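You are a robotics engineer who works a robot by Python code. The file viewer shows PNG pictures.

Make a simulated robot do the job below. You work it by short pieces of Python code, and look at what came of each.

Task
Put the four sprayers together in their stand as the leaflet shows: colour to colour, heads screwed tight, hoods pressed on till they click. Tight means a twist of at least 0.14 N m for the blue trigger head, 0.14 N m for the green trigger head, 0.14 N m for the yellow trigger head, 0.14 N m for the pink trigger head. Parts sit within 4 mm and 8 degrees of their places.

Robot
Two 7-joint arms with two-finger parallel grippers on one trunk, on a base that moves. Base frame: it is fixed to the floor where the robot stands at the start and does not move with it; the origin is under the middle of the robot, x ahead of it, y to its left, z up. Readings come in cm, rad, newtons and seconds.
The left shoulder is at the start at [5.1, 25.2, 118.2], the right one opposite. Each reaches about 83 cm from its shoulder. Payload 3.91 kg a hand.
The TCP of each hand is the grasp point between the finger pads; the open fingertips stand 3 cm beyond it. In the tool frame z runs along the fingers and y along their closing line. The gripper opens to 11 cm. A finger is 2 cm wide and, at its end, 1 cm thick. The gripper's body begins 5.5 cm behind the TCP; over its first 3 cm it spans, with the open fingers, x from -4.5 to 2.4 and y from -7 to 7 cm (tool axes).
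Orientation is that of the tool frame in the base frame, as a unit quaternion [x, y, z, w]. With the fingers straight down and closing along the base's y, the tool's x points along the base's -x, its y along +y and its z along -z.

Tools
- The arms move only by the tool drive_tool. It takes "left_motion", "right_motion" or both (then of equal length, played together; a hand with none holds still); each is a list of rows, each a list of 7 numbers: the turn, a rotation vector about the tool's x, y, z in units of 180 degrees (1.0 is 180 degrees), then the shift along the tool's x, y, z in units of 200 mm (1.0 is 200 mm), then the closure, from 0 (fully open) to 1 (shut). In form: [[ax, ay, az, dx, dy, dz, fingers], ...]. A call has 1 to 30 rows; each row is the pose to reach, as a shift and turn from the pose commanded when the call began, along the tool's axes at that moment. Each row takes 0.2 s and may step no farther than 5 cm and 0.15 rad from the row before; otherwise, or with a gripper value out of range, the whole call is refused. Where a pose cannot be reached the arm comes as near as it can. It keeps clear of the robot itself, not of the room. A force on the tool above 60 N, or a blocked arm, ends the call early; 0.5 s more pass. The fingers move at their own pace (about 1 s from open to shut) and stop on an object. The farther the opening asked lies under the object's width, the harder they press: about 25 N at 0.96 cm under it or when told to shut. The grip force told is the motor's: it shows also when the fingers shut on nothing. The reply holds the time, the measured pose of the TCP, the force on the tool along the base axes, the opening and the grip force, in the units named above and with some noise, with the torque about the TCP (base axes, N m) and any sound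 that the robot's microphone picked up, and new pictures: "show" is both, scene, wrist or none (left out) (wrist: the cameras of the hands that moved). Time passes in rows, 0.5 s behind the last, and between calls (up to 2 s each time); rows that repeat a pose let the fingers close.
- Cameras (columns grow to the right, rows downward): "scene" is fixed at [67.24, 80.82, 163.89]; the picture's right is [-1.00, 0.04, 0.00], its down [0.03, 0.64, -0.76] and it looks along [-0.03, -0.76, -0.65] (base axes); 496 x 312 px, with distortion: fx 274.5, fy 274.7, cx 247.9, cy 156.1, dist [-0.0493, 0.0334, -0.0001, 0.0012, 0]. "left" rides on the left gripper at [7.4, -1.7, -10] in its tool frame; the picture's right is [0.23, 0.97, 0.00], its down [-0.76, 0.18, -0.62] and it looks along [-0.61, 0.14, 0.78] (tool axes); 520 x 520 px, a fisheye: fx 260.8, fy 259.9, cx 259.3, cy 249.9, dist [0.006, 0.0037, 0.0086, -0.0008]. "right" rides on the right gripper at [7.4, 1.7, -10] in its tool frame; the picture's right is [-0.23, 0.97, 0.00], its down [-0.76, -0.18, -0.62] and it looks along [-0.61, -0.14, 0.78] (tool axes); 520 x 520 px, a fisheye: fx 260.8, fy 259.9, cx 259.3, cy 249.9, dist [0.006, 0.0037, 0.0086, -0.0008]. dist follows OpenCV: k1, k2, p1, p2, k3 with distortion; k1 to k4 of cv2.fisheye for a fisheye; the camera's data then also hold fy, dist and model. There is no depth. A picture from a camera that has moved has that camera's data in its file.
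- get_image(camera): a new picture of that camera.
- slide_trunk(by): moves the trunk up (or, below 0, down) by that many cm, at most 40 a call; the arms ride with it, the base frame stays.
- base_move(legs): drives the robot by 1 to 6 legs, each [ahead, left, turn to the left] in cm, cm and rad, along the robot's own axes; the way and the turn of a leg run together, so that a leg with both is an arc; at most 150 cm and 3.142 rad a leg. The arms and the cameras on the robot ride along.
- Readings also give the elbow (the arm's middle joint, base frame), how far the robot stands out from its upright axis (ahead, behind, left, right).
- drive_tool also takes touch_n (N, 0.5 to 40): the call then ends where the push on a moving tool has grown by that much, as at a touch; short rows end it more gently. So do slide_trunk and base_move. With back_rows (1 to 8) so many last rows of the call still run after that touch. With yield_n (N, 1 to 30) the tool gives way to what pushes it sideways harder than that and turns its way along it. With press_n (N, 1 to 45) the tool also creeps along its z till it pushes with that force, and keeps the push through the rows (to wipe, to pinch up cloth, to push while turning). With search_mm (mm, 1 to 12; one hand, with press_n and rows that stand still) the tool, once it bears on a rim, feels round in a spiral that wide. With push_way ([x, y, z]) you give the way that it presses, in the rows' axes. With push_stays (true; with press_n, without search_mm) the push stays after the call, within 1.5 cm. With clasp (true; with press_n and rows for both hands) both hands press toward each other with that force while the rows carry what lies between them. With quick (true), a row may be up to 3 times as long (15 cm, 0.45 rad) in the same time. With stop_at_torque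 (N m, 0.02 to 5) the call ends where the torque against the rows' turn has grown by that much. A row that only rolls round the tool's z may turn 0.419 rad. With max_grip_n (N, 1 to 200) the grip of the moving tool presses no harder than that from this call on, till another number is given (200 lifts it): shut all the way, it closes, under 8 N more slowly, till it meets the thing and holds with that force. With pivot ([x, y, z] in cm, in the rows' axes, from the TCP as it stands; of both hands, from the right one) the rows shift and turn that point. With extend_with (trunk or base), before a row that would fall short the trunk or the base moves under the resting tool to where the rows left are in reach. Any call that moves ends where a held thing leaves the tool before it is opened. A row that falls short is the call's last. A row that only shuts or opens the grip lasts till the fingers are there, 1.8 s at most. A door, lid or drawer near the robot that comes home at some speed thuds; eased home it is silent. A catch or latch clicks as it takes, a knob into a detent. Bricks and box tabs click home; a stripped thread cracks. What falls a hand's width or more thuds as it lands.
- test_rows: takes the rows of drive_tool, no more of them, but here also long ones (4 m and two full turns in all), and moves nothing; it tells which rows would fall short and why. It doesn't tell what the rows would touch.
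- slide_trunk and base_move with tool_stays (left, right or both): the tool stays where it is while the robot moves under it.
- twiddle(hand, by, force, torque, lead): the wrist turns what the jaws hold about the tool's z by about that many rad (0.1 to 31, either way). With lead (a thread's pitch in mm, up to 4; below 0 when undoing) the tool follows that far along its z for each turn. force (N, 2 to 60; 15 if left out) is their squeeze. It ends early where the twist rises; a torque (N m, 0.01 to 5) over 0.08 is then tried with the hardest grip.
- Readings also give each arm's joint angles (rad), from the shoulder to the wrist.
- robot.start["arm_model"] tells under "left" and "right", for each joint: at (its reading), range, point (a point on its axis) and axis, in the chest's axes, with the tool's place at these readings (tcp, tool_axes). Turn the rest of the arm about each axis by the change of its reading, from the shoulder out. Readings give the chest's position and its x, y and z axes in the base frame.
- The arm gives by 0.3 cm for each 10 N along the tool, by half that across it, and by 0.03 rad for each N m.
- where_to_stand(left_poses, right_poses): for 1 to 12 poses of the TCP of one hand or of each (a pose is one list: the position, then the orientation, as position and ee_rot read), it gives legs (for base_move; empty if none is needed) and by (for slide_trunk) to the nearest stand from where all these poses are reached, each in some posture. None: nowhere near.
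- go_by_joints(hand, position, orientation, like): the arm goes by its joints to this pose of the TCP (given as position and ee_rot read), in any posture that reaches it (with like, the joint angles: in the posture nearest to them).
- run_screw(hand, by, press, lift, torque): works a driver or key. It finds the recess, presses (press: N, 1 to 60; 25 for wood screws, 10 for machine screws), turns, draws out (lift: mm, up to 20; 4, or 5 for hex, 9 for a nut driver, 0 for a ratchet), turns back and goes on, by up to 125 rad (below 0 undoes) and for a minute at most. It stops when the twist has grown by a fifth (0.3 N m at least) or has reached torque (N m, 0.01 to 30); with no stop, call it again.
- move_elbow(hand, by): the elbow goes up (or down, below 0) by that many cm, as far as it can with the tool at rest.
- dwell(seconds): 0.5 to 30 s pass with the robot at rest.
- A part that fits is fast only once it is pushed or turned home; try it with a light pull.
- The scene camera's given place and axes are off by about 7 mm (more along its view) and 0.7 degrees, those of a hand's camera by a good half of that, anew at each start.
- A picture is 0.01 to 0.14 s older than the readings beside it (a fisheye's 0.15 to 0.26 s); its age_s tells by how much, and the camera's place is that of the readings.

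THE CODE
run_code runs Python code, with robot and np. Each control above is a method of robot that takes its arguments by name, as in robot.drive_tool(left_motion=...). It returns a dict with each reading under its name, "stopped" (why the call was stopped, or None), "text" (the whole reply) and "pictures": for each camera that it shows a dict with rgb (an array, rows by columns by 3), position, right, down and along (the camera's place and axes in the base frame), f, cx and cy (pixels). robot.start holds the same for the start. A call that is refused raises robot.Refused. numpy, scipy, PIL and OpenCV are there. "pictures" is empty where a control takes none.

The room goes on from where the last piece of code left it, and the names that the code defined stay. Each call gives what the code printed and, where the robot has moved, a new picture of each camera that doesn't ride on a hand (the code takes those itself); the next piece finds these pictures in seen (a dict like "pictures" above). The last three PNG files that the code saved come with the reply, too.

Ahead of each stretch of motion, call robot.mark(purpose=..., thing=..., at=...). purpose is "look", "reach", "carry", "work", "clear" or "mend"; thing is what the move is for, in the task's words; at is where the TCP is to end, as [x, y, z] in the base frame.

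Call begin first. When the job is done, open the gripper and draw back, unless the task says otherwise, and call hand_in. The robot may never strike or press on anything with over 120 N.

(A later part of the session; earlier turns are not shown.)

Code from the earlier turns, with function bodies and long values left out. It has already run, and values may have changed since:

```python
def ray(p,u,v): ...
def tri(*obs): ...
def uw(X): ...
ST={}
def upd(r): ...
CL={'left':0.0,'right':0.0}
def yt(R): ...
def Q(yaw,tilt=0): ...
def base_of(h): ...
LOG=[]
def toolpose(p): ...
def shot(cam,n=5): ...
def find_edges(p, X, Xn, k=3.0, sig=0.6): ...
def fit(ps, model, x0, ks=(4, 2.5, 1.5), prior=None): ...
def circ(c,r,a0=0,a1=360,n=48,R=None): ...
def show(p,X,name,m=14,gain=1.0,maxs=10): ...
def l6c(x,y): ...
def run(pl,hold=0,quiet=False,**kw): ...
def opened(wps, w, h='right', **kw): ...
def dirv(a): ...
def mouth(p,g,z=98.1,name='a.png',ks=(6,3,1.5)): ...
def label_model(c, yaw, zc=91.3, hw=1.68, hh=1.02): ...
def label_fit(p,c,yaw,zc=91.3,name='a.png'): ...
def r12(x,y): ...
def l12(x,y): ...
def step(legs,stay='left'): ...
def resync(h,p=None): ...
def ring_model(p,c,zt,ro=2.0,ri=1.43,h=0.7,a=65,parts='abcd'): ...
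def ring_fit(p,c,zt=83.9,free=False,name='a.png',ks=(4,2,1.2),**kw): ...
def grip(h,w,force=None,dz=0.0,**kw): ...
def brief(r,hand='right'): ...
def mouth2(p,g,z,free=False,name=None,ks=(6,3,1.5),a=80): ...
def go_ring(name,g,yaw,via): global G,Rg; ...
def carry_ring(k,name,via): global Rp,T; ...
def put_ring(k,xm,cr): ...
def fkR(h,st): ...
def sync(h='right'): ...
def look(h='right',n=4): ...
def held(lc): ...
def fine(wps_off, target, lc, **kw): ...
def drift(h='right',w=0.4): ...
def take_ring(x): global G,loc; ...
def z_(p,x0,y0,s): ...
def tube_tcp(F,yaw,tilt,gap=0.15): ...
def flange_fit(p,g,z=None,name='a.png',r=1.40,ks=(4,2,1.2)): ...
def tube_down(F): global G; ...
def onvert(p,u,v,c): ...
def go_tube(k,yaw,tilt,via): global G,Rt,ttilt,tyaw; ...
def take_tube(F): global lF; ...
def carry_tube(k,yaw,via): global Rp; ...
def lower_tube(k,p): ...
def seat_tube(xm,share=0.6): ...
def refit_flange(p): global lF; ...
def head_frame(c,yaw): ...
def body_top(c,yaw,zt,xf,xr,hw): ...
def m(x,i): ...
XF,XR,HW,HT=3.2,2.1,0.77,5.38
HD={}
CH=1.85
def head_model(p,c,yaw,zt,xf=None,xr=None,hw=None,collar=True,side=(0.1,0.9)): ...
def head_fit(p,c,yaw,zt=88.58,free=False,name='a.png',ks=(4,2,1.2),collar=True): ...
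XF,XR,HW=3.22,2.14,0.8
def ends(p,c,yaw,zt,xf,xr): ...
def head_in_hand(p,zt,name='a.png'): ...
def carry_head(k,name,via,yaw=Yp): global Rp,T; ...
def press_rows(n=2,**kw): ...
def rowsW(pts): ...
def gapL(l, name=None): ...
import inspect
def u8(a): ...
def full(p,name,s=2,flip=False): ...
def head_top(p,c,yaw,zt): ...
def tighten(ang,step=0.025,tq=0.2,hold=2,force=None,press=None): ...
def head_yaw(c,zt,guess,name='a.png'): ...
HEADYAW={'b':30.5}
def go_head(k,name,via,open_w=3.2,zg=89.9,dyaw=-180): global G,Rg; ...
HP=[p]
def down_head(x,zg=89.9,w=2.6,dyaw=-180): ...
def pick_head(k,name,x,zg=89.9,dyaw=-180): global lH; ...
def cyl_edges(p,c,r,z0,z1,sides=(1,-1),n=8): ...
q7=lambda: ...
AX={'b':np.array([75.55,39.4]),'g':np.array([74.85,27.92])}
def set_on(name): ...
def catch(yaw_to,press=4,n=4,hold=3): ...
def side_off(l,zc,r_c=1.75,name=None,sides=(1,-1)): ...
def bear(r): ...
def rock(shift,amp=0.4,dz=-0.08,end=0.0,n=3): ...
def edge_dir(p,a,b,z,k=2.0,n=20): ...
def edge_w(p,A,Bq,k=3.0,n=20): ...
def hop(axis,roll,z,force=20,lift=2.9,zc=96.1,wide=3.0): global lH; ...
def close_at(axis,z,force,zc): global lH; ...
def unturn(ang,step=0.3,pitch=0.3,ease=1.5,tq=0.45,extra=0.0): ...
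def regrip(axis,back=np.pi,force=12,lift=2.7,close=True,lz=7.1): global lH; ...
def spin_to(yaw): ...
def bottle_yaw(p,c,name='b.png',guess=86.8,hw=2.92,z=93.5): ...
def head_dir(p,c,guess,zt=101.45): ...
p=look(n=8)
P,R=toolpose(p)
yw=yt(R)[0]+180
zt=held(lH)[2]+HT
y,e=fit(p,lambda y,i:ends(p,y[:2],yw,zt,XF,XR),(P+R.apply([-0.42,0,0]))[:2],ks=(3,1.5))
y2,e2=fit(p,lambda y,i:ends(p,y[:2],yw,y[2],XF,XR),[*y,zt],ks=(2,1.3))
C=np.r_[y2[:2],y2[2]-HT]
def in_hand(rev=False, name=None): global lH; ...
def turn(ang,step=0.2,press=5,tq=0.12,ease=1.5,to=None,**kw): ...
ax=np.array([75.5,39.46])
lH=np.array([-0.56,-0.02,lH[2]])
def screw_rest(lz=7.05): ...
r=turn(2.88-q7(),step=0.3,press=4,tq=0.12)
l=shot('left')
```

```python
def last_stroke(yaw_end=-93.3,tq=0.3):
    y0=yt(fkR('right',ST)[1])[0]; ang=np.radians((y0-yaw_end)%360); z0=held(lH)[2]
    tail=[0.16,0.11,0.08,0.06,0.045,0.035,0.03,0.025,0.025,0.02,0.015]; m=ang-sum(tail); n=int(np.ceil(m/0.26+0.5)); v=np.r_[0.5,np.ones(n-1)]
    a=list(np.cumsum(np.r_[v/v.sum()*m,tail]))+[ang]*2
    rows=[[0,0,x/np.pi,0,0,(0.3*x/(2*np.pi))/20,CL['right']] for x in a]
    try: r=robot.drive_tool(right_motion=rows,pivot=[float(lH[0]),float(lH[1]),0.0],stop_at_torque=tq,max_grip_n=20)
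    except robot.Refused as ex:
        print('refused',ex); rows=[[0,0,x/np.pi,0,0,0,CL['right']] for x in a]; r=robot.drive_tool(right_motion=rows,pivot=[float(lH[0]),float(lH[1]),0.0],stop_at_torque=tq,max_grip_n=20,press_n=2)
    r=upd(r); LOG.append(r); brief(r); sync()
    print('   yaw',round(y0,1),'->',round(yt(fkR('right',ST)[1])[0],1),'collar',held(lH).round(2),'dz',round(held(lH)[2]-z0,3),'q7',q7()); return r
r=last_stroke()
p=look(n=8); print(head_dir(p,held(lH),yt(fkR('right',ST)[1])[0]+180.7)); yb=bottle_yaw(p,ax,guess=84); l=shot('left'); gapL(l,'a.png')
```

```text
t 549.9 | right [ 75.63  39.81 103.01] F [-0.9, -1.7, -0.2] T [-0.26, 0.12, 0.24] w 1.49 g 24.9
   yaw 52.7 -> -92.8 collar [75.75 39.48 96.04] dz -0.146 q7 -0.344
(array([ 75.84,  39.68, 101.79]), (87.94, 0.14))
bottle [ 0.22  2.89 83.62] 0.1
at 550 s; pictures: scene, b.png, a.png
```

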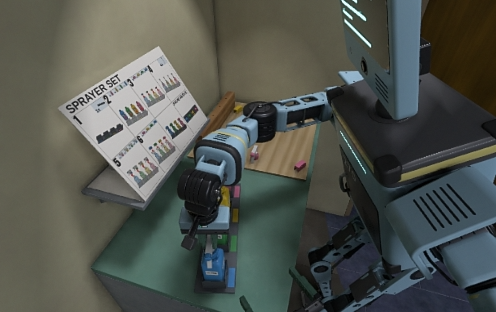

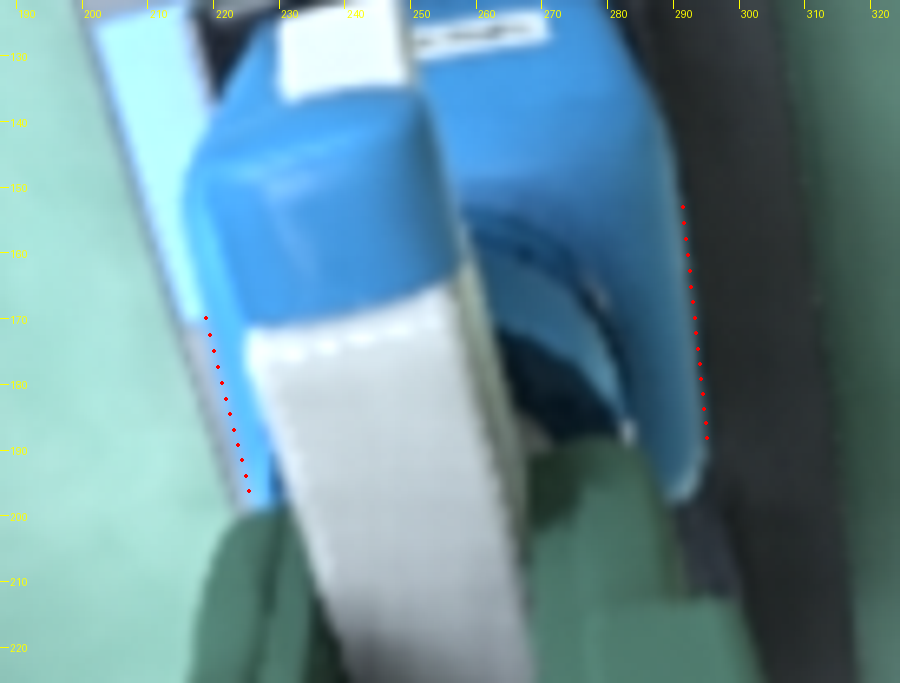

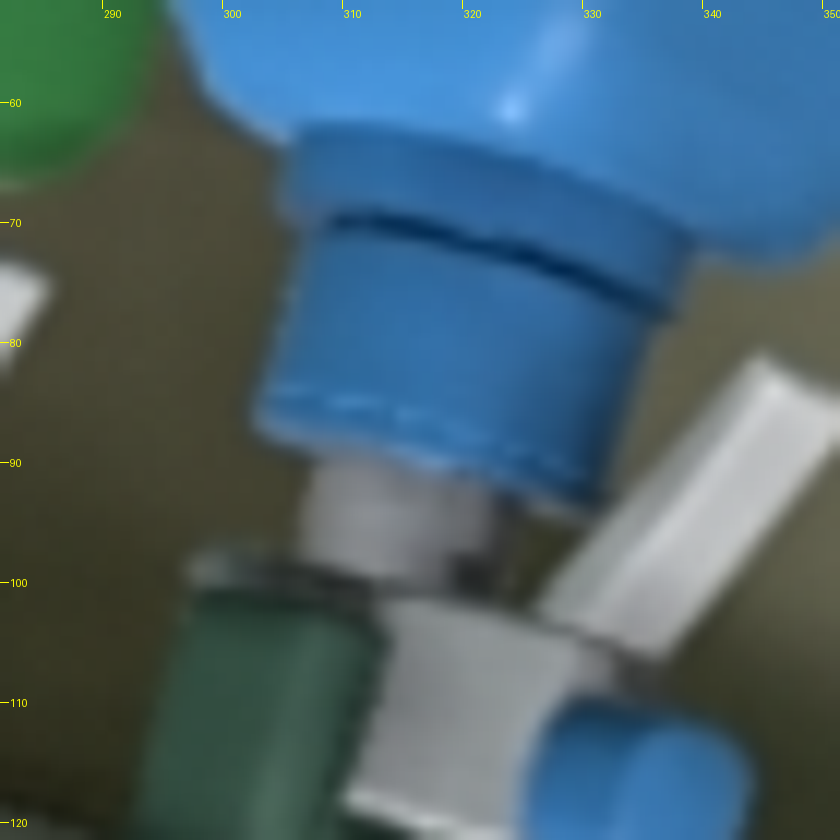

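```python
HEADYAW['b']=87.9; AX['b']=np.array([75.6,39.5])
P0,R0_=base_of('right'); robot.mark(purpose='clear',thing='blue trigger head',at=list(P0+[0,0,4.5]))
via=[([68,22,108],Q(-98)),([63.5,-2,105.5],Q(-105))]
p,x,e=go_head('p','pink trigger head',via,open_w=3.0)
HP.append(p); full(p,'c.png')
if e<0.4 and np.linalg.norm(x[:2]-HD['p'][:2])<0.5: p=pick_head('p','pink trigger head',x)
```

```text
20 rows: every row is in reach
t 554.7 | right [ 60.21 -14.66  95.57] F [0.2, 0.4, 0.0] T [-0.01, -0.02, -0.02] w 3.62 g 0.1
   yaw,tilt [-109.4   -0.5] q [1.616, 1.56, -1.424, 2.203, -1.667, 1.431, -0.532] elbow [34.98, -32.1, 118.82] err [-0.39  0.17 -0.33]
head [ 60.406 -14.795  71.579] 0.17
t 556.3 | right [ 60.33 -14.68  89.94] F [-0.1, -0.2, -0.3] T [-0.02, -0.01, 0.06] w 2.65 g 0.0
   yaw,tilt [-108.7    0.4] q [1.508, 1.511, -1.491, 2.154, -1.789, 1.307, -0.524] elbow [36.08, -31.82, 117.79] err [-0.08  0.12  0.04]
tcp [ 60.31 -14.69  89.89] [-108.5    0.3]
head [ 60.35 -14.77  70.58] 0.14
offset in tool [-0.06  0.07  0.  ]
t 557.5 | right [ 60.47 -14.77  89.94] F [0.2, 0.3, 0.8] T [0.04, 0.0, 0.04] w 1.54 g 12.2
collar mouth in tool [ 0.016 -0.015  6.749] 0.22 free z [-0.039 -0.042  6.875] 0.12
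at 558 s; pictures: scene, c.png, a.png, b.png
```

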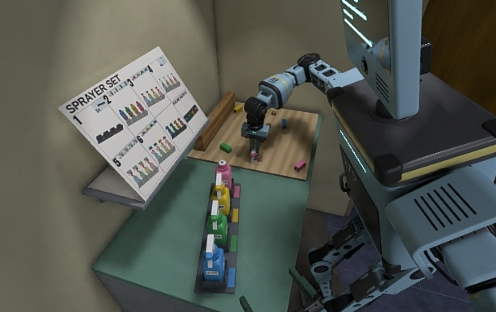

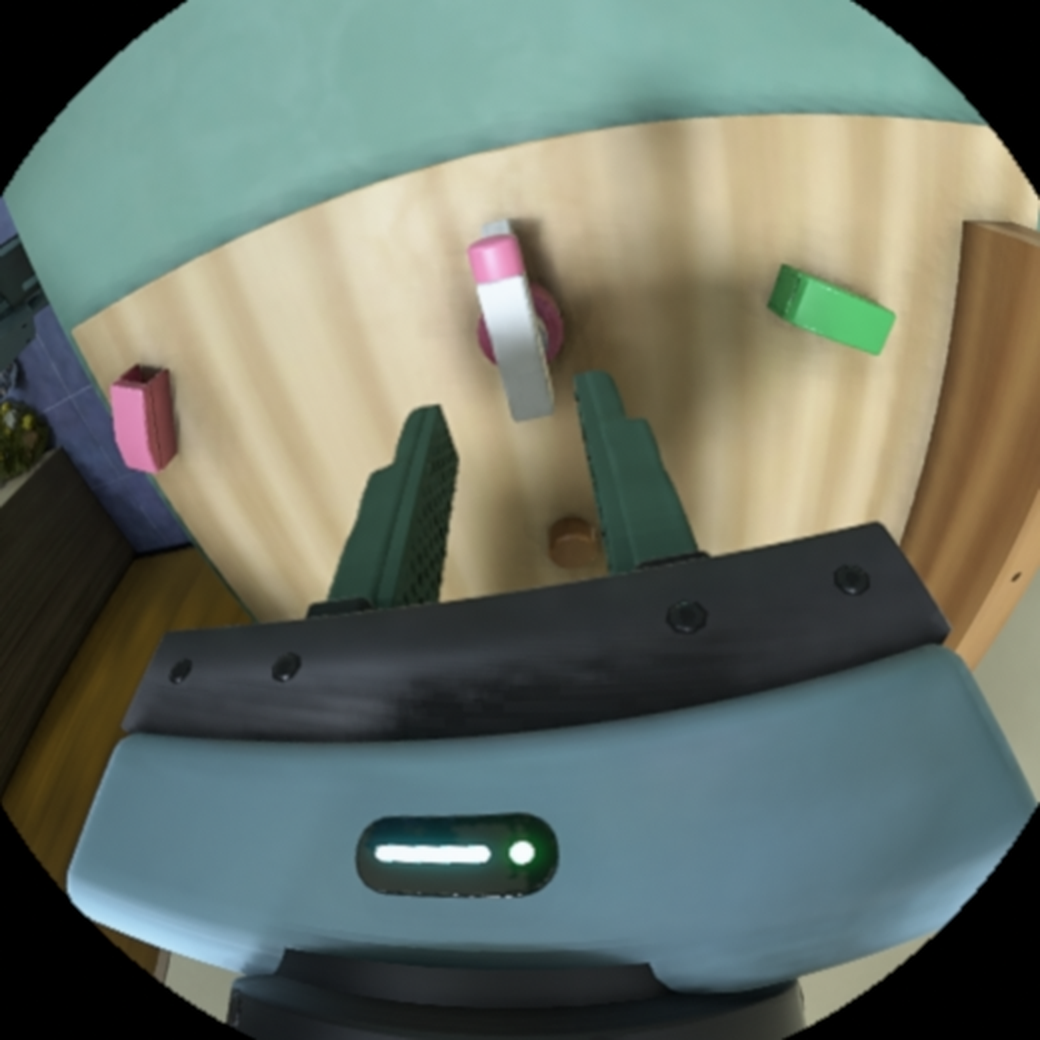

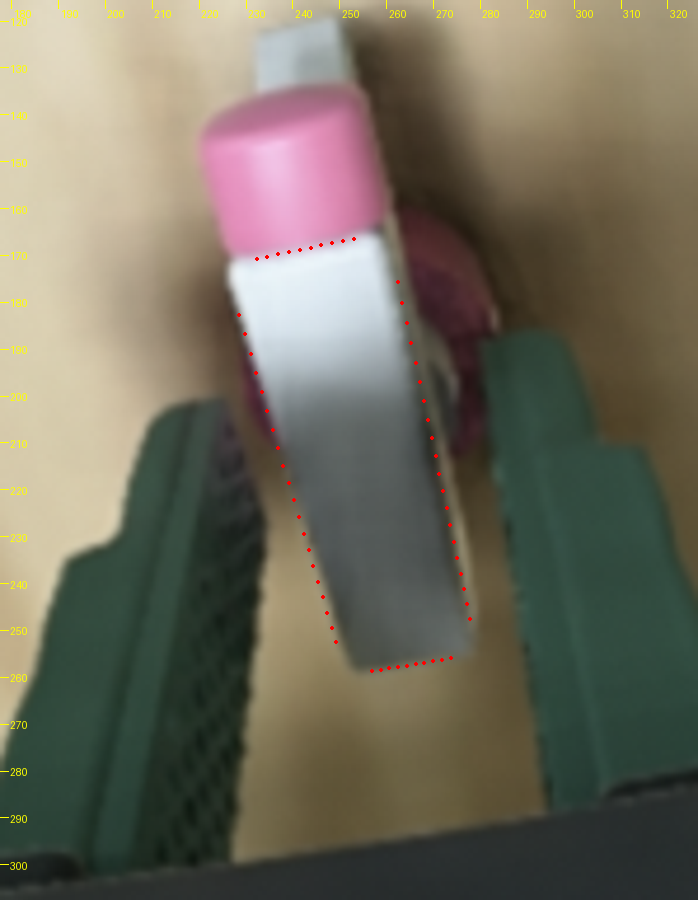

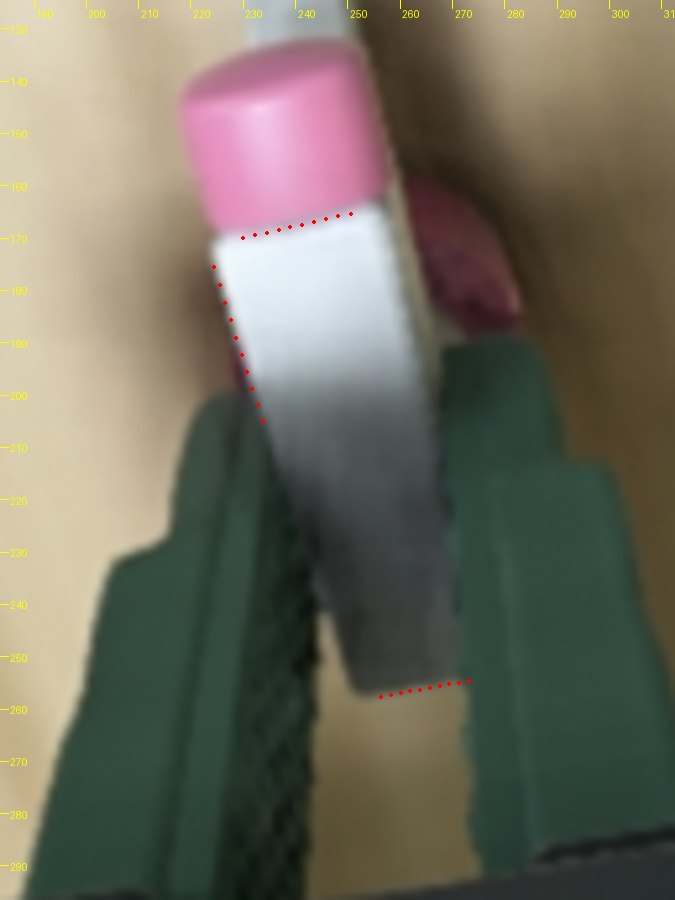

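```python
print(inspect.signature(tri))
s=shot('scene'); l=shot('left')
cs={'TL':((175,322),(387,548)),'BL':((433,605),(366,727)),'TR':((477,139),(592,663)),'BR':((627,357),(634,818))}
def tri2(obs):
    A=np.zeros((3,3)); b=np.zeros(3)
    for p_,(u,v) in obs:
        d=np.array(ray(p_,u,v)).ravel()[-3:]; d=d/np.linalg.norm(d); M=np.eye(3)-np.outer(d,d); A+=M; b+=M@np.array(p_['position'])
    return np.linalg.solve(A,b)
for k,(a,b) in cs.items():
    X=tri2([(s,(a[0]/3-.5,a[1]/3-.5)),(l,(519.5-b[0]/2,519.5-b[1]/2))]); print(k,X.round(1),np.round(uw(X),1))
```

```text
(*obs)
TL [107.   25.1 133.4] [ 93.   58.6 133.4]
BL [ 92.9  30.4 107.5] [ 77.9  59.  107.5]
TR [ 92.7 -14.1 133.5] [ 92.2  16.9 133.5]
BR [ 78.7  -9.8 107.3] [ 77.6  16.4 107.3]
at 558 s; pictures: none, as the robot has not moved
```

```python
lH=np.array([-0.03,0.0,6.77])
via=[([63,-10,105.5],Q(-104))]
p,x=carry_head('p','pink trigger head',via,yaw=-96)
yb=None
full(p,'c.png')
```

```text
11 rows: every row is in reach
t 560.3 | right [ 69.62   3.91 106.27] F [0.3, 0.6, -0.5] T [0.01, 0.01, -0.01] w 1.54 g 11.4
   yaw,tilt [-96.    0.2] q [1.887, 0.897, -1.33, 1.983, -1.52, 1.772, -0.33] elbow [54.23, -22.02, 118.81] err [-0.11  0.21  0.05]
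flange [73.587  4.791  1.334] 0.21
collar mouth in tool [-5.00e-03 -7.00e-03  6.77e+00] 0.2 free z [-0.042 -0.021  6.854] 0.18
at 560 s; pictures: scene, a.png, b.png, c.png
```

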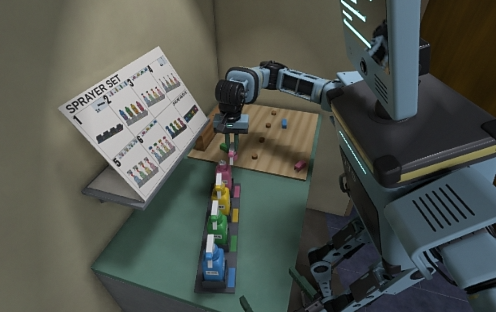

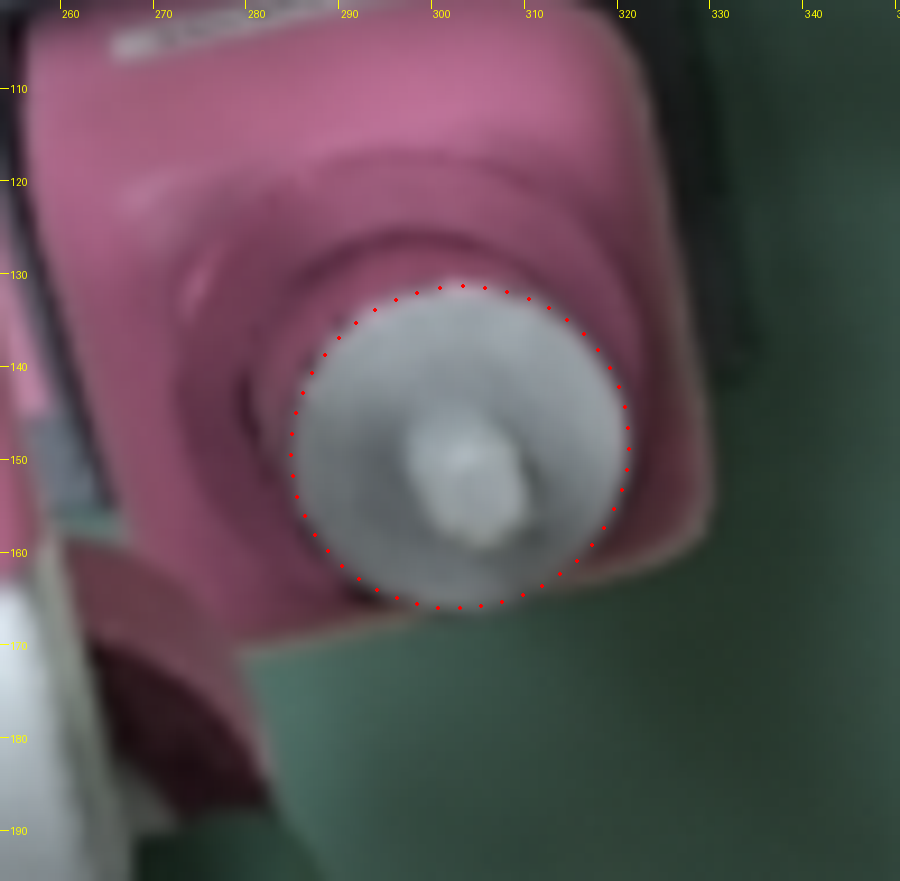

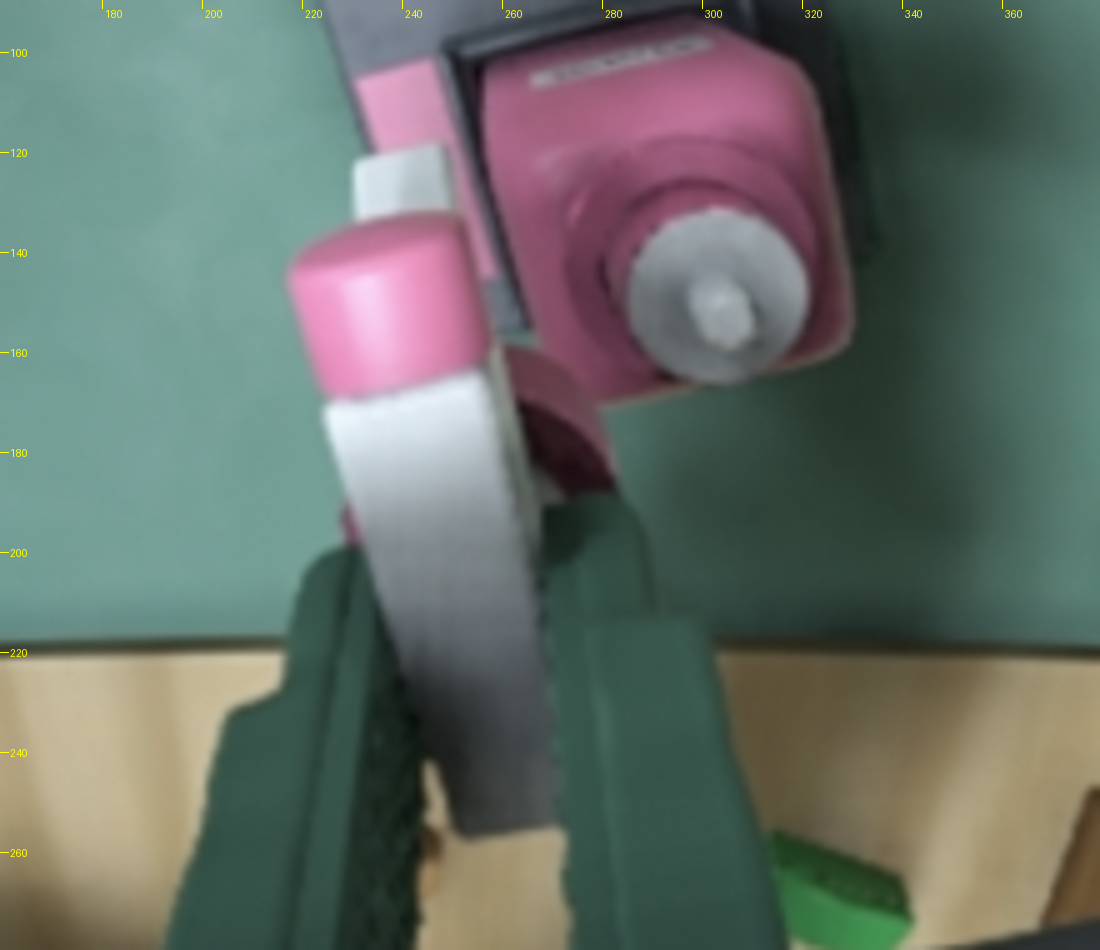

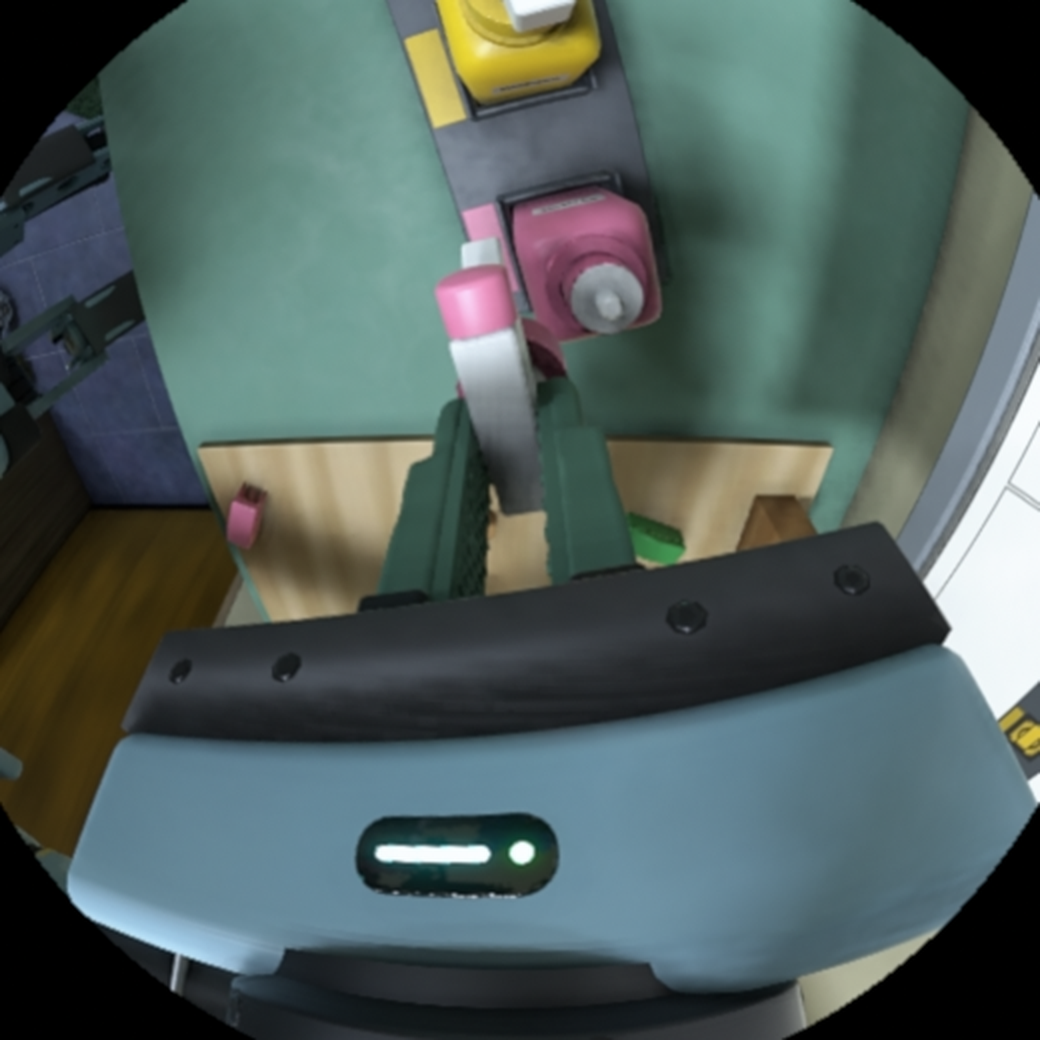

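```python
print('bottle edges',edge_dir(p,(283,169.3),(296,166.6),93.5)[:2],edge_dir(p,(323.5,115),(329.5,148),93.5)[:2],edge_dir(p,(268,107.5),(300,99.5),92)[:2])
ax=np.array([73.57,4.69]); lH=np.array([-0.06,0.0,6.77])
set_on('pink trigger head')
```

```text
bottle edges (179.74, 0.11) (87.14, 0.07) (177.77, 0.14)
correction [3.85 0.8  0.  ]
t 561.8 | right [ 73.48   4.54 105.06] F [0.4, -0.3, -1.0] T [-0.03, -0.02, -0.01] w 1.54 g 12.1
   yaw,tilt [-95.8   0.2] q [1.868, 0.82, -1.36, 1.826, -1.573, 1.745, -0.415] elbow [55.56, -20.08, 118.24] err [-0.1   0.04  0.01]
collar [73.469  4.553 98.092] err [-0.101 -0.137]
correction [0.1  0.14 0.  ]
t 563.0 | right [ 73.57   4.65 104.55] F [0.5, 0.2, -0.9] T [0.02, 0.0, -0.02] w 1.54 g 11.7
   >> stopped in row 4 (right hand): the force on the tool changed by as much as was asked; the commanded pose now lies on the row's line, as far along as the tool got
   yaw,tilt [-95.8   0.2] q [1.862, 0.817, -1.361, 1.822, -1.58, 1.74, -0.415] elbow [55.98, -20.09, 118.7] err [-0.11  0.01  0.89]
   cmd now [ 73.68   4.64 104.66] [-96.   0.]
collar [73.598  4.623 97.8  ] err [ 0.028 -0.067]
at 563 s; pictures: scene, a.png
```

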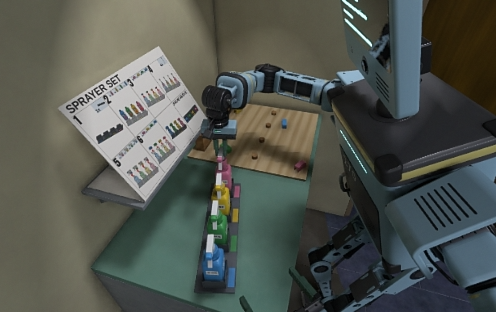

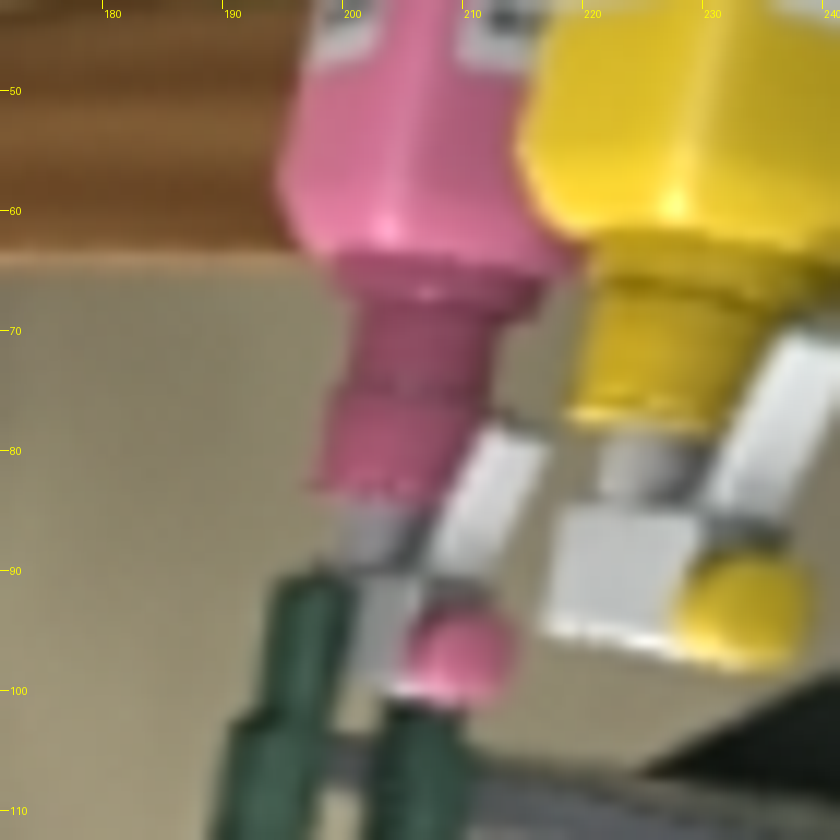

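```python
robot.mark(purpose='work',thing='pink trigger head',at=[*ax,103.1])
r=rock([-0.04,0.12],amp=0.45,dz=-0.28,end=0.0,n=4)
l=shot('left'); gapL(l,'a.png')
```

```text
t 565.1 | right [ 73.59   4.92 104.58] F [0.5, -0.6, 0.4] T [0.0, 0.03, 0.0] w 1.54 g 12.0
   yaw -96.0 collar [73.56  4.75 97.7 ] dz -0.095 mean F [-0.04, 0.0, 0.62]
at 565 s; pictures: scene, a.png
```

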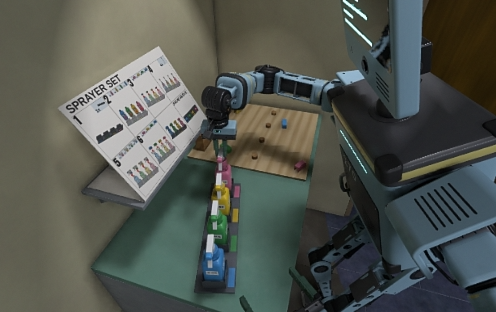

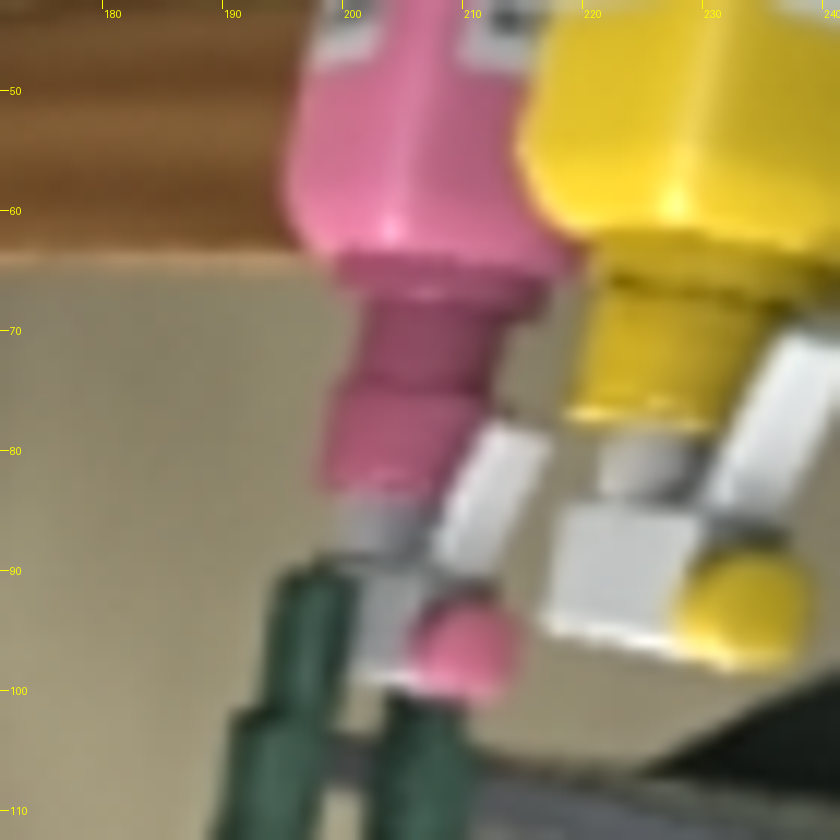

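```python
r=press_rows(n=5,press_n=4); sync(); print('collar',held(lH).round(2),yt(fkR('right',ST)[1])); bear(r)
l=shot('left'); gapL(l,'a.png')
```

```text
t 566.3 | right [ 73.56   4.94 104.56] F [-0.9, 0.1, 5.2] T [-0.07, 0.08, 0.0] w 1.54 g 12.0
collar [73.66  4.68 97.7 ] (np.float64(-96.09851675369848), np.float64(0.22371283033793854))
   bears at [-0.46 -1.47] F [-0.94 -0.26  3.57]
at 566 s; pictures: scene, a.png
```

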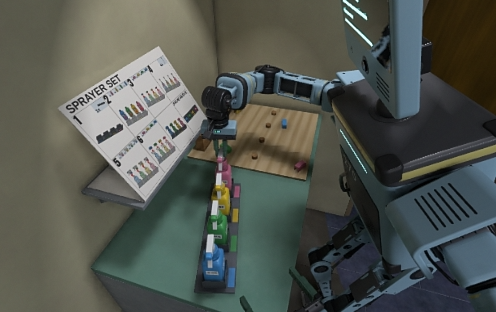

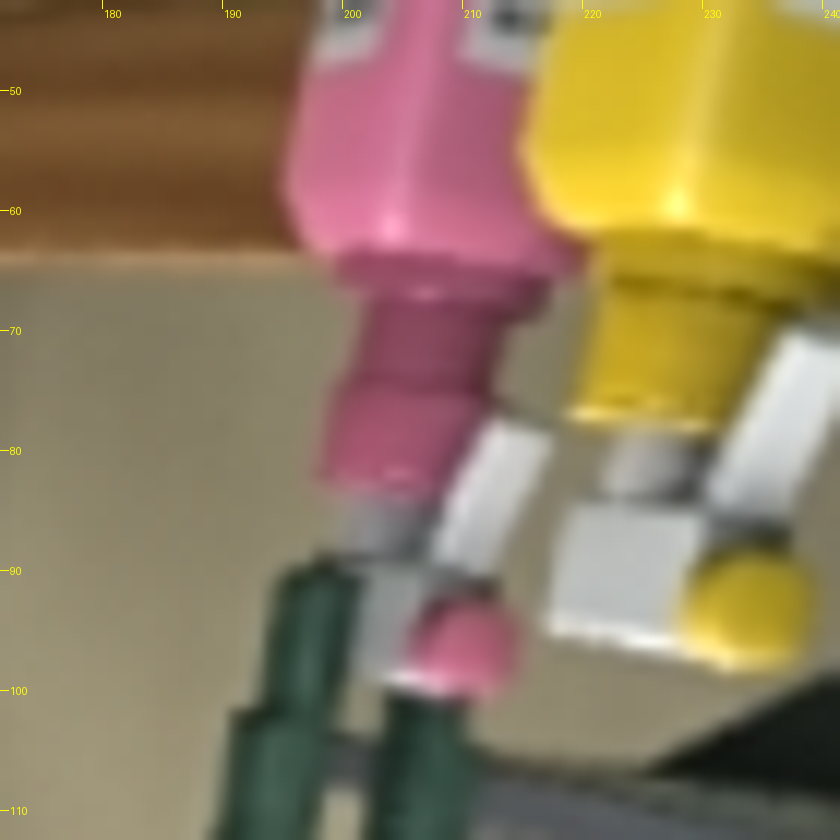

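```python
r=rock([-0.07,-0.17],amp=0.45,dz=-0.1,end=0.0,n=4)
l=shot('left'); gapL(l,'a.png')
```

```text
t 568.4 | right [ 73.45   4.62 104.49] F [0.0, -0.1, 5.9] T [0.0, 0.06, 0.03] w 1.54 g 11.3
   yaw -96.0 collar [73.59  4.66 97.8 ] dz 0.093 mean F [-0.79, 0.69, 5.35]
   bears at [-0.12 -0.87] F [-0.79  0.69  5.35]
at 568 s; pictures: scene, a.png
```

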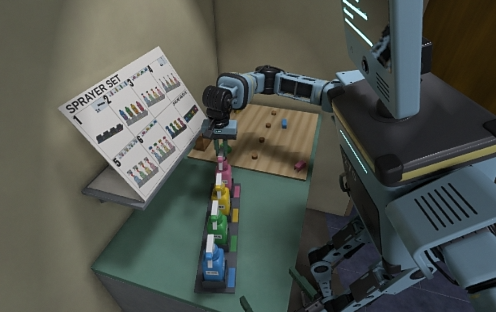

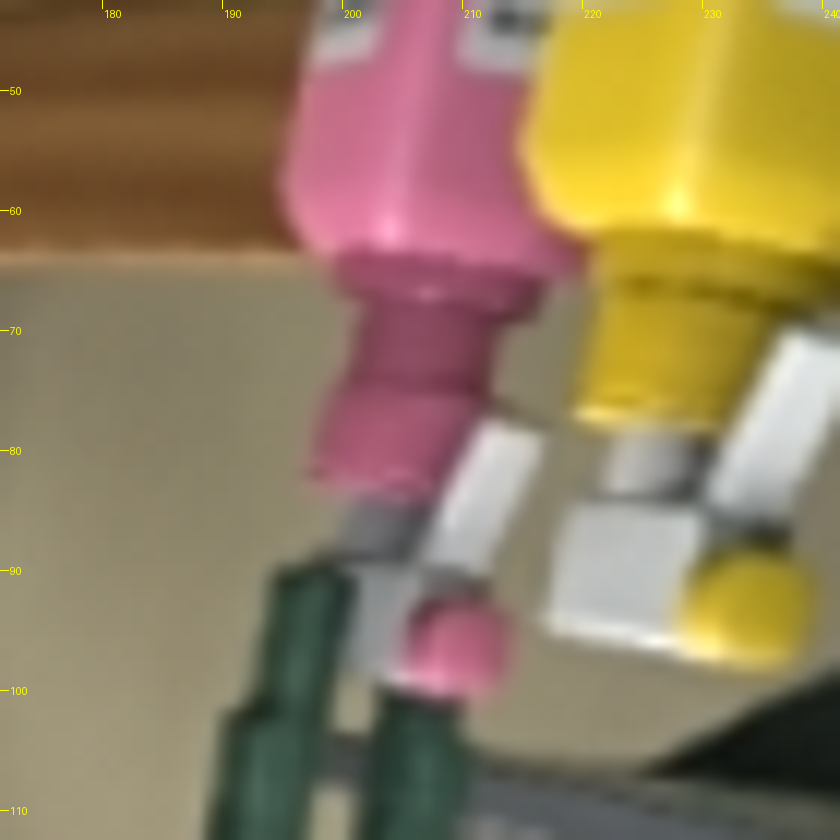

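```python
def rock2(shift,amp=1.1,dz=0.0):
    P,R=fkR('right',ST); z0=held(lH)[2]
    a=[0.14,0.28,0.42]+list(np.linspace(0.42,amp,4)[1:])+list(np.linspace(amp,0,6)[1:])+[0,0]; s=[min(1,(i+1)/3) for i in range(len(a))]
    rows=[[0,0,x/np.pi,*(R.inv().apply(np.r_[np.array(shift)*k,dz*k])/20),CL['right']] for x,k in zip(a,s)]
    r=upd(robot.drive_tool(right_motion=rows,pivot=[float(lH[0]),float(lH[1]),0.0])); LOG.append(r); brief(r); sync()
    print('   yaw',round(yt(fkR('right',ST)[1])[0],1),'collar',held(lH).round(2),'dz',round(held(lH)[2]-z0,3),'mean F',r.get('right_mean force')); bear(r); return r
r=rock2([0.0,-0.15])
l=shot('left'); gapL(l,'a.png')
```

```text
t 571.2 | right [ 73.55   4.61 104.36] F [0.7, 1.2, 0.3] T [0.01, 0.02, -0.01] w 1.54 g 12.2
   yaw -95.9 collar [73.57  4.45 97.45] dz -0.349 mean F [0.26, 0.04, -0.02]
at 571 s; pictures: scene, a.png
```

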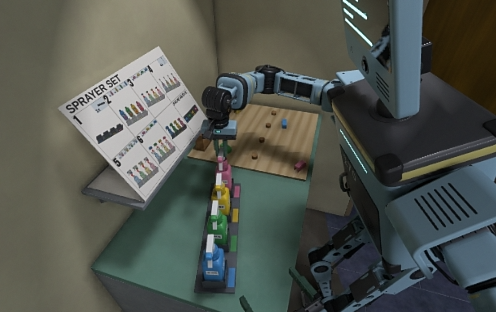

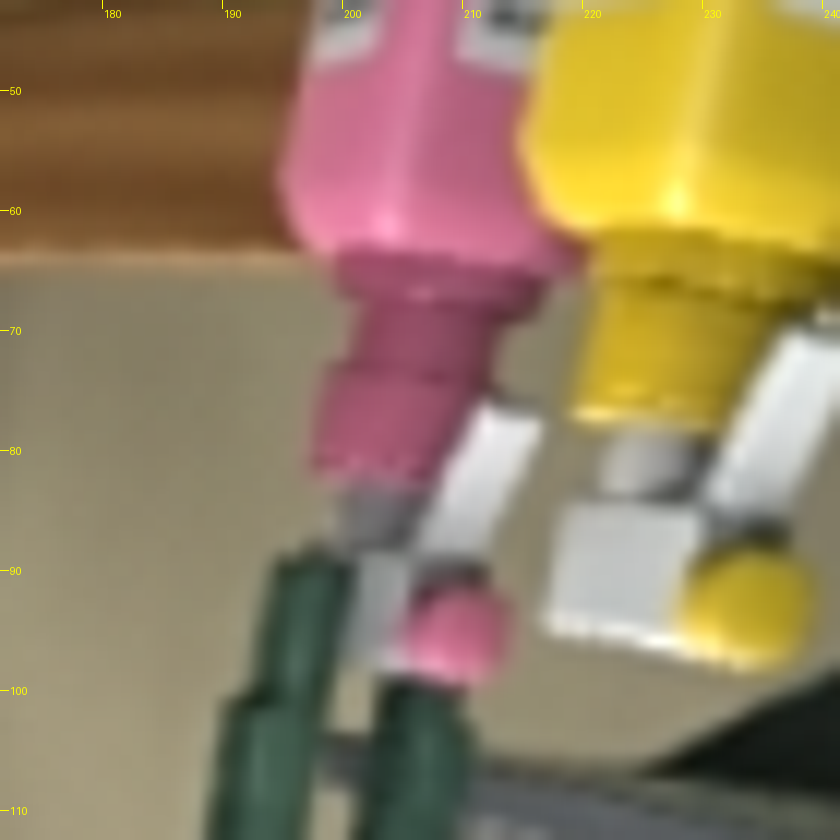

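```python
p=look(n=8); yb=bottle_yaw(p,held(lH),guess=86); in_hand()
```

```text
bottle [-4.000e-02  2.820e+00  8.531e+01] 0.15
   head in hand [0.01 0.02 6.77] score 44.9 0.22
at 571 s; pictures: b.png
```

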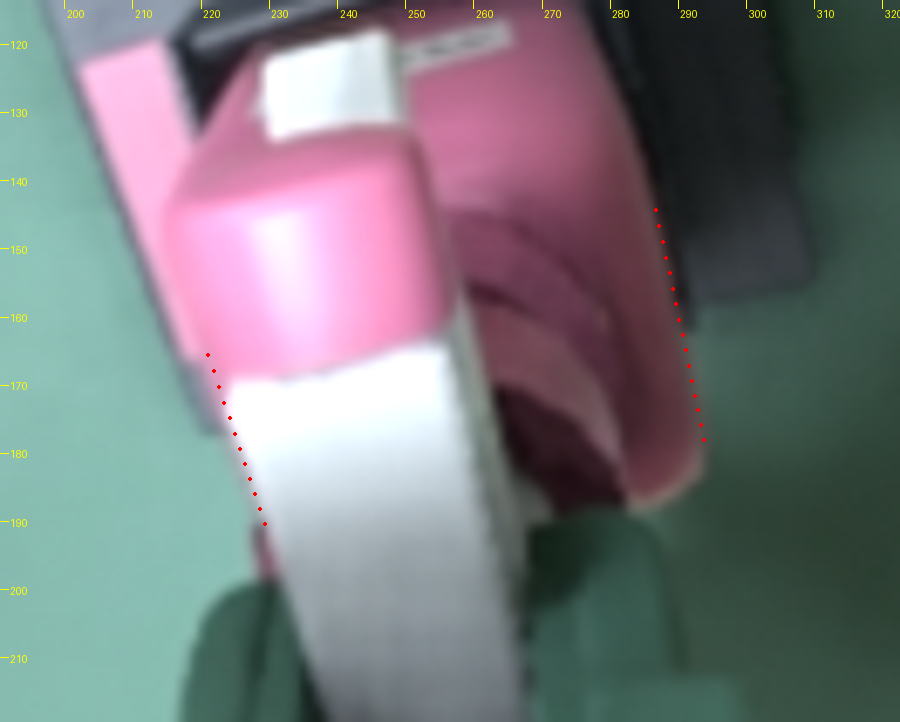

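```python
ax=np.array([73.55,4.62]); lH=np.array([-0.03,0,6.77])
r=catch(-98.5,press=4,n=1,hold=4)
if held(lH)[2]<97.05:
    r=turn(2.88-q7(),step=0.3,press=4,tq=0.12)
l=shot('left'); gapL(l,'a.png'); full(l,'b.png',flip=True)
```

```text
t 572.4 | right [ 73.6    4.44 103.47] F [-0.4, 0.4, 1.4] T [0.02, 0.04, 0.0] w 1.54 g 11.7
   yaw -95.9 -> -98.2 collar [73.58  4.49 96.75] dz -0.699 q7 -0.384
t 575.4 | right [ 73.5    4.52 103.42] F [0.1, 2.2, 4.3] T [0.19, 0.08, 0.02] w 1.54 g 11.8
   yaw -98.2 -> 74.3 collar [73.56  4.53 96.65] dz -0.103 q7 2.883
at 575 s; pictures: scene, a.png, b.png
```

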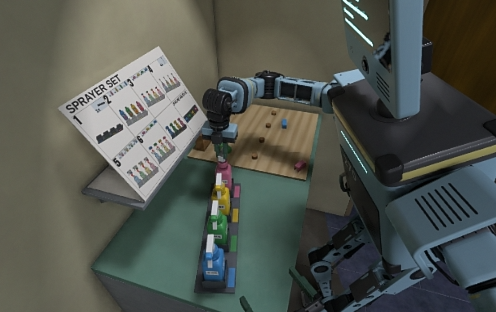

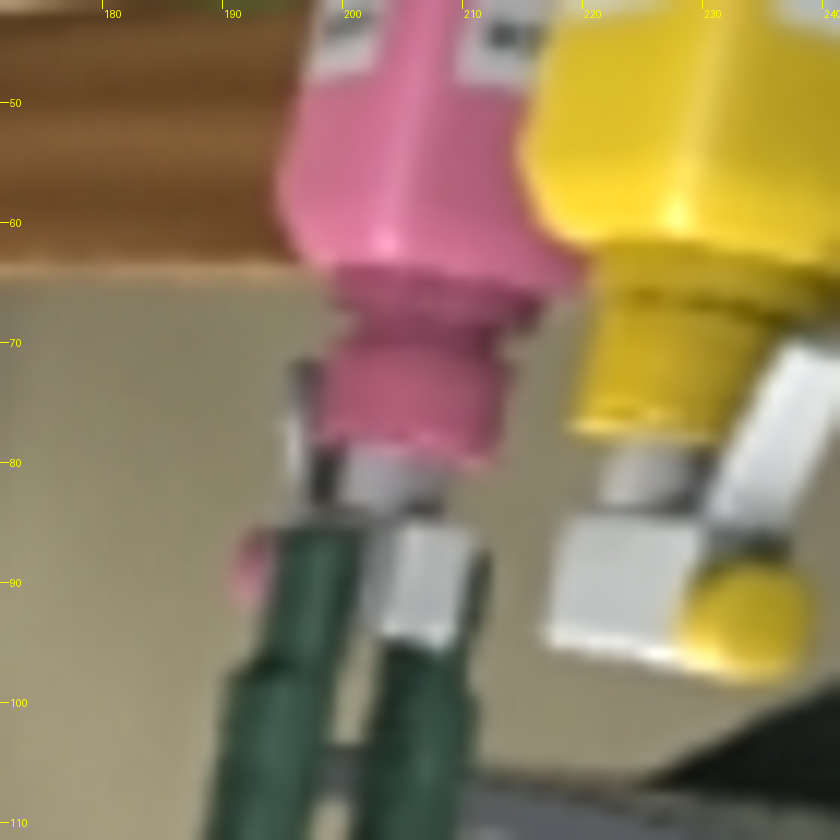

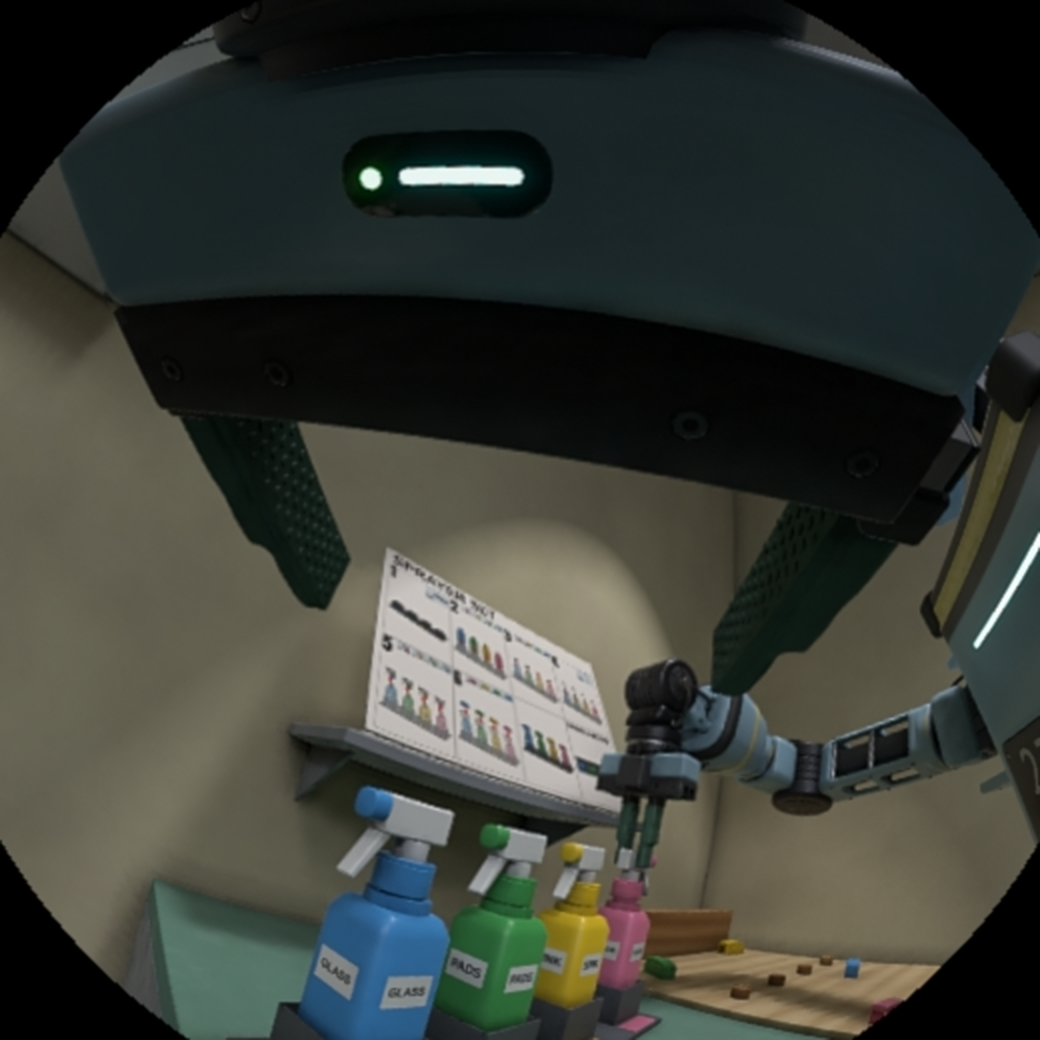

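```python
ax=np.array([73.55,4.72])
y0=screw_rest(lz=7.1)
if y0 is not None:
    r=last_stroke(-93.8)
    p=look(n=8); print(head_dir(p,held(lH),yt(fkR('right',ST)[1])[0]+180.7)); yb=bottle_yaw(p,ax,guess=84)
l=shot('left'); gapL(l,'a.png')
```

```text
t 582.6 | right [ 73.61   4.81 103.59] F [-0.5, -0.3, 0.1] T [0.0, -0.01, 0.01] w 1.54 g 12.4
   yaw [43.9  0. ] q7 -2.857 tcp [ 73.62   4.79 103.58] lH [0.   0.   6.93]
   head in hand [0.11 0.01 6.93] score 26.9 0.08
t 587.2 | right [ 73.57   4.82 103.35] F [-1.9, 0.2, 2.5] T [-0.03, 0.18, 0.04] w 1.54 g 12.8
   yaw 43.9 -> 75.4 collar [73.59  4.62 96.42] dz -0.222 q7 2.864
t 593.8 | right [ 73.6    4.8  103.34] F [-0.1, 0.1, 0.7] T [-0.01, 0.0, -0.02] w 1.54 g 12.3
   yaw [45.  -0.1] q7 -2.878 tcp [ 73.65   4.73 103.25] lH [0.   0.   6.83]
   head in hand [0.01 0.04 6.83] score 24.8 0.16
t 599.7 | right [ 73.37   4.74 103.33] F [-0.8, 0.1, 0.8] T [-0.02, -0.01, 0.24] w 1.48 g 24.9
   yaw 45.0 -> -93.7 collar [73.42  4.63 96.37] dz -0.05 q7 -0.457
(array([ 73.44,   4.58, 101.49]), (86.84, 0.16))
bottle [-0.15  2.9  84.16] 0.06
at 600 s; pictures: scene, b.png, a.png
```

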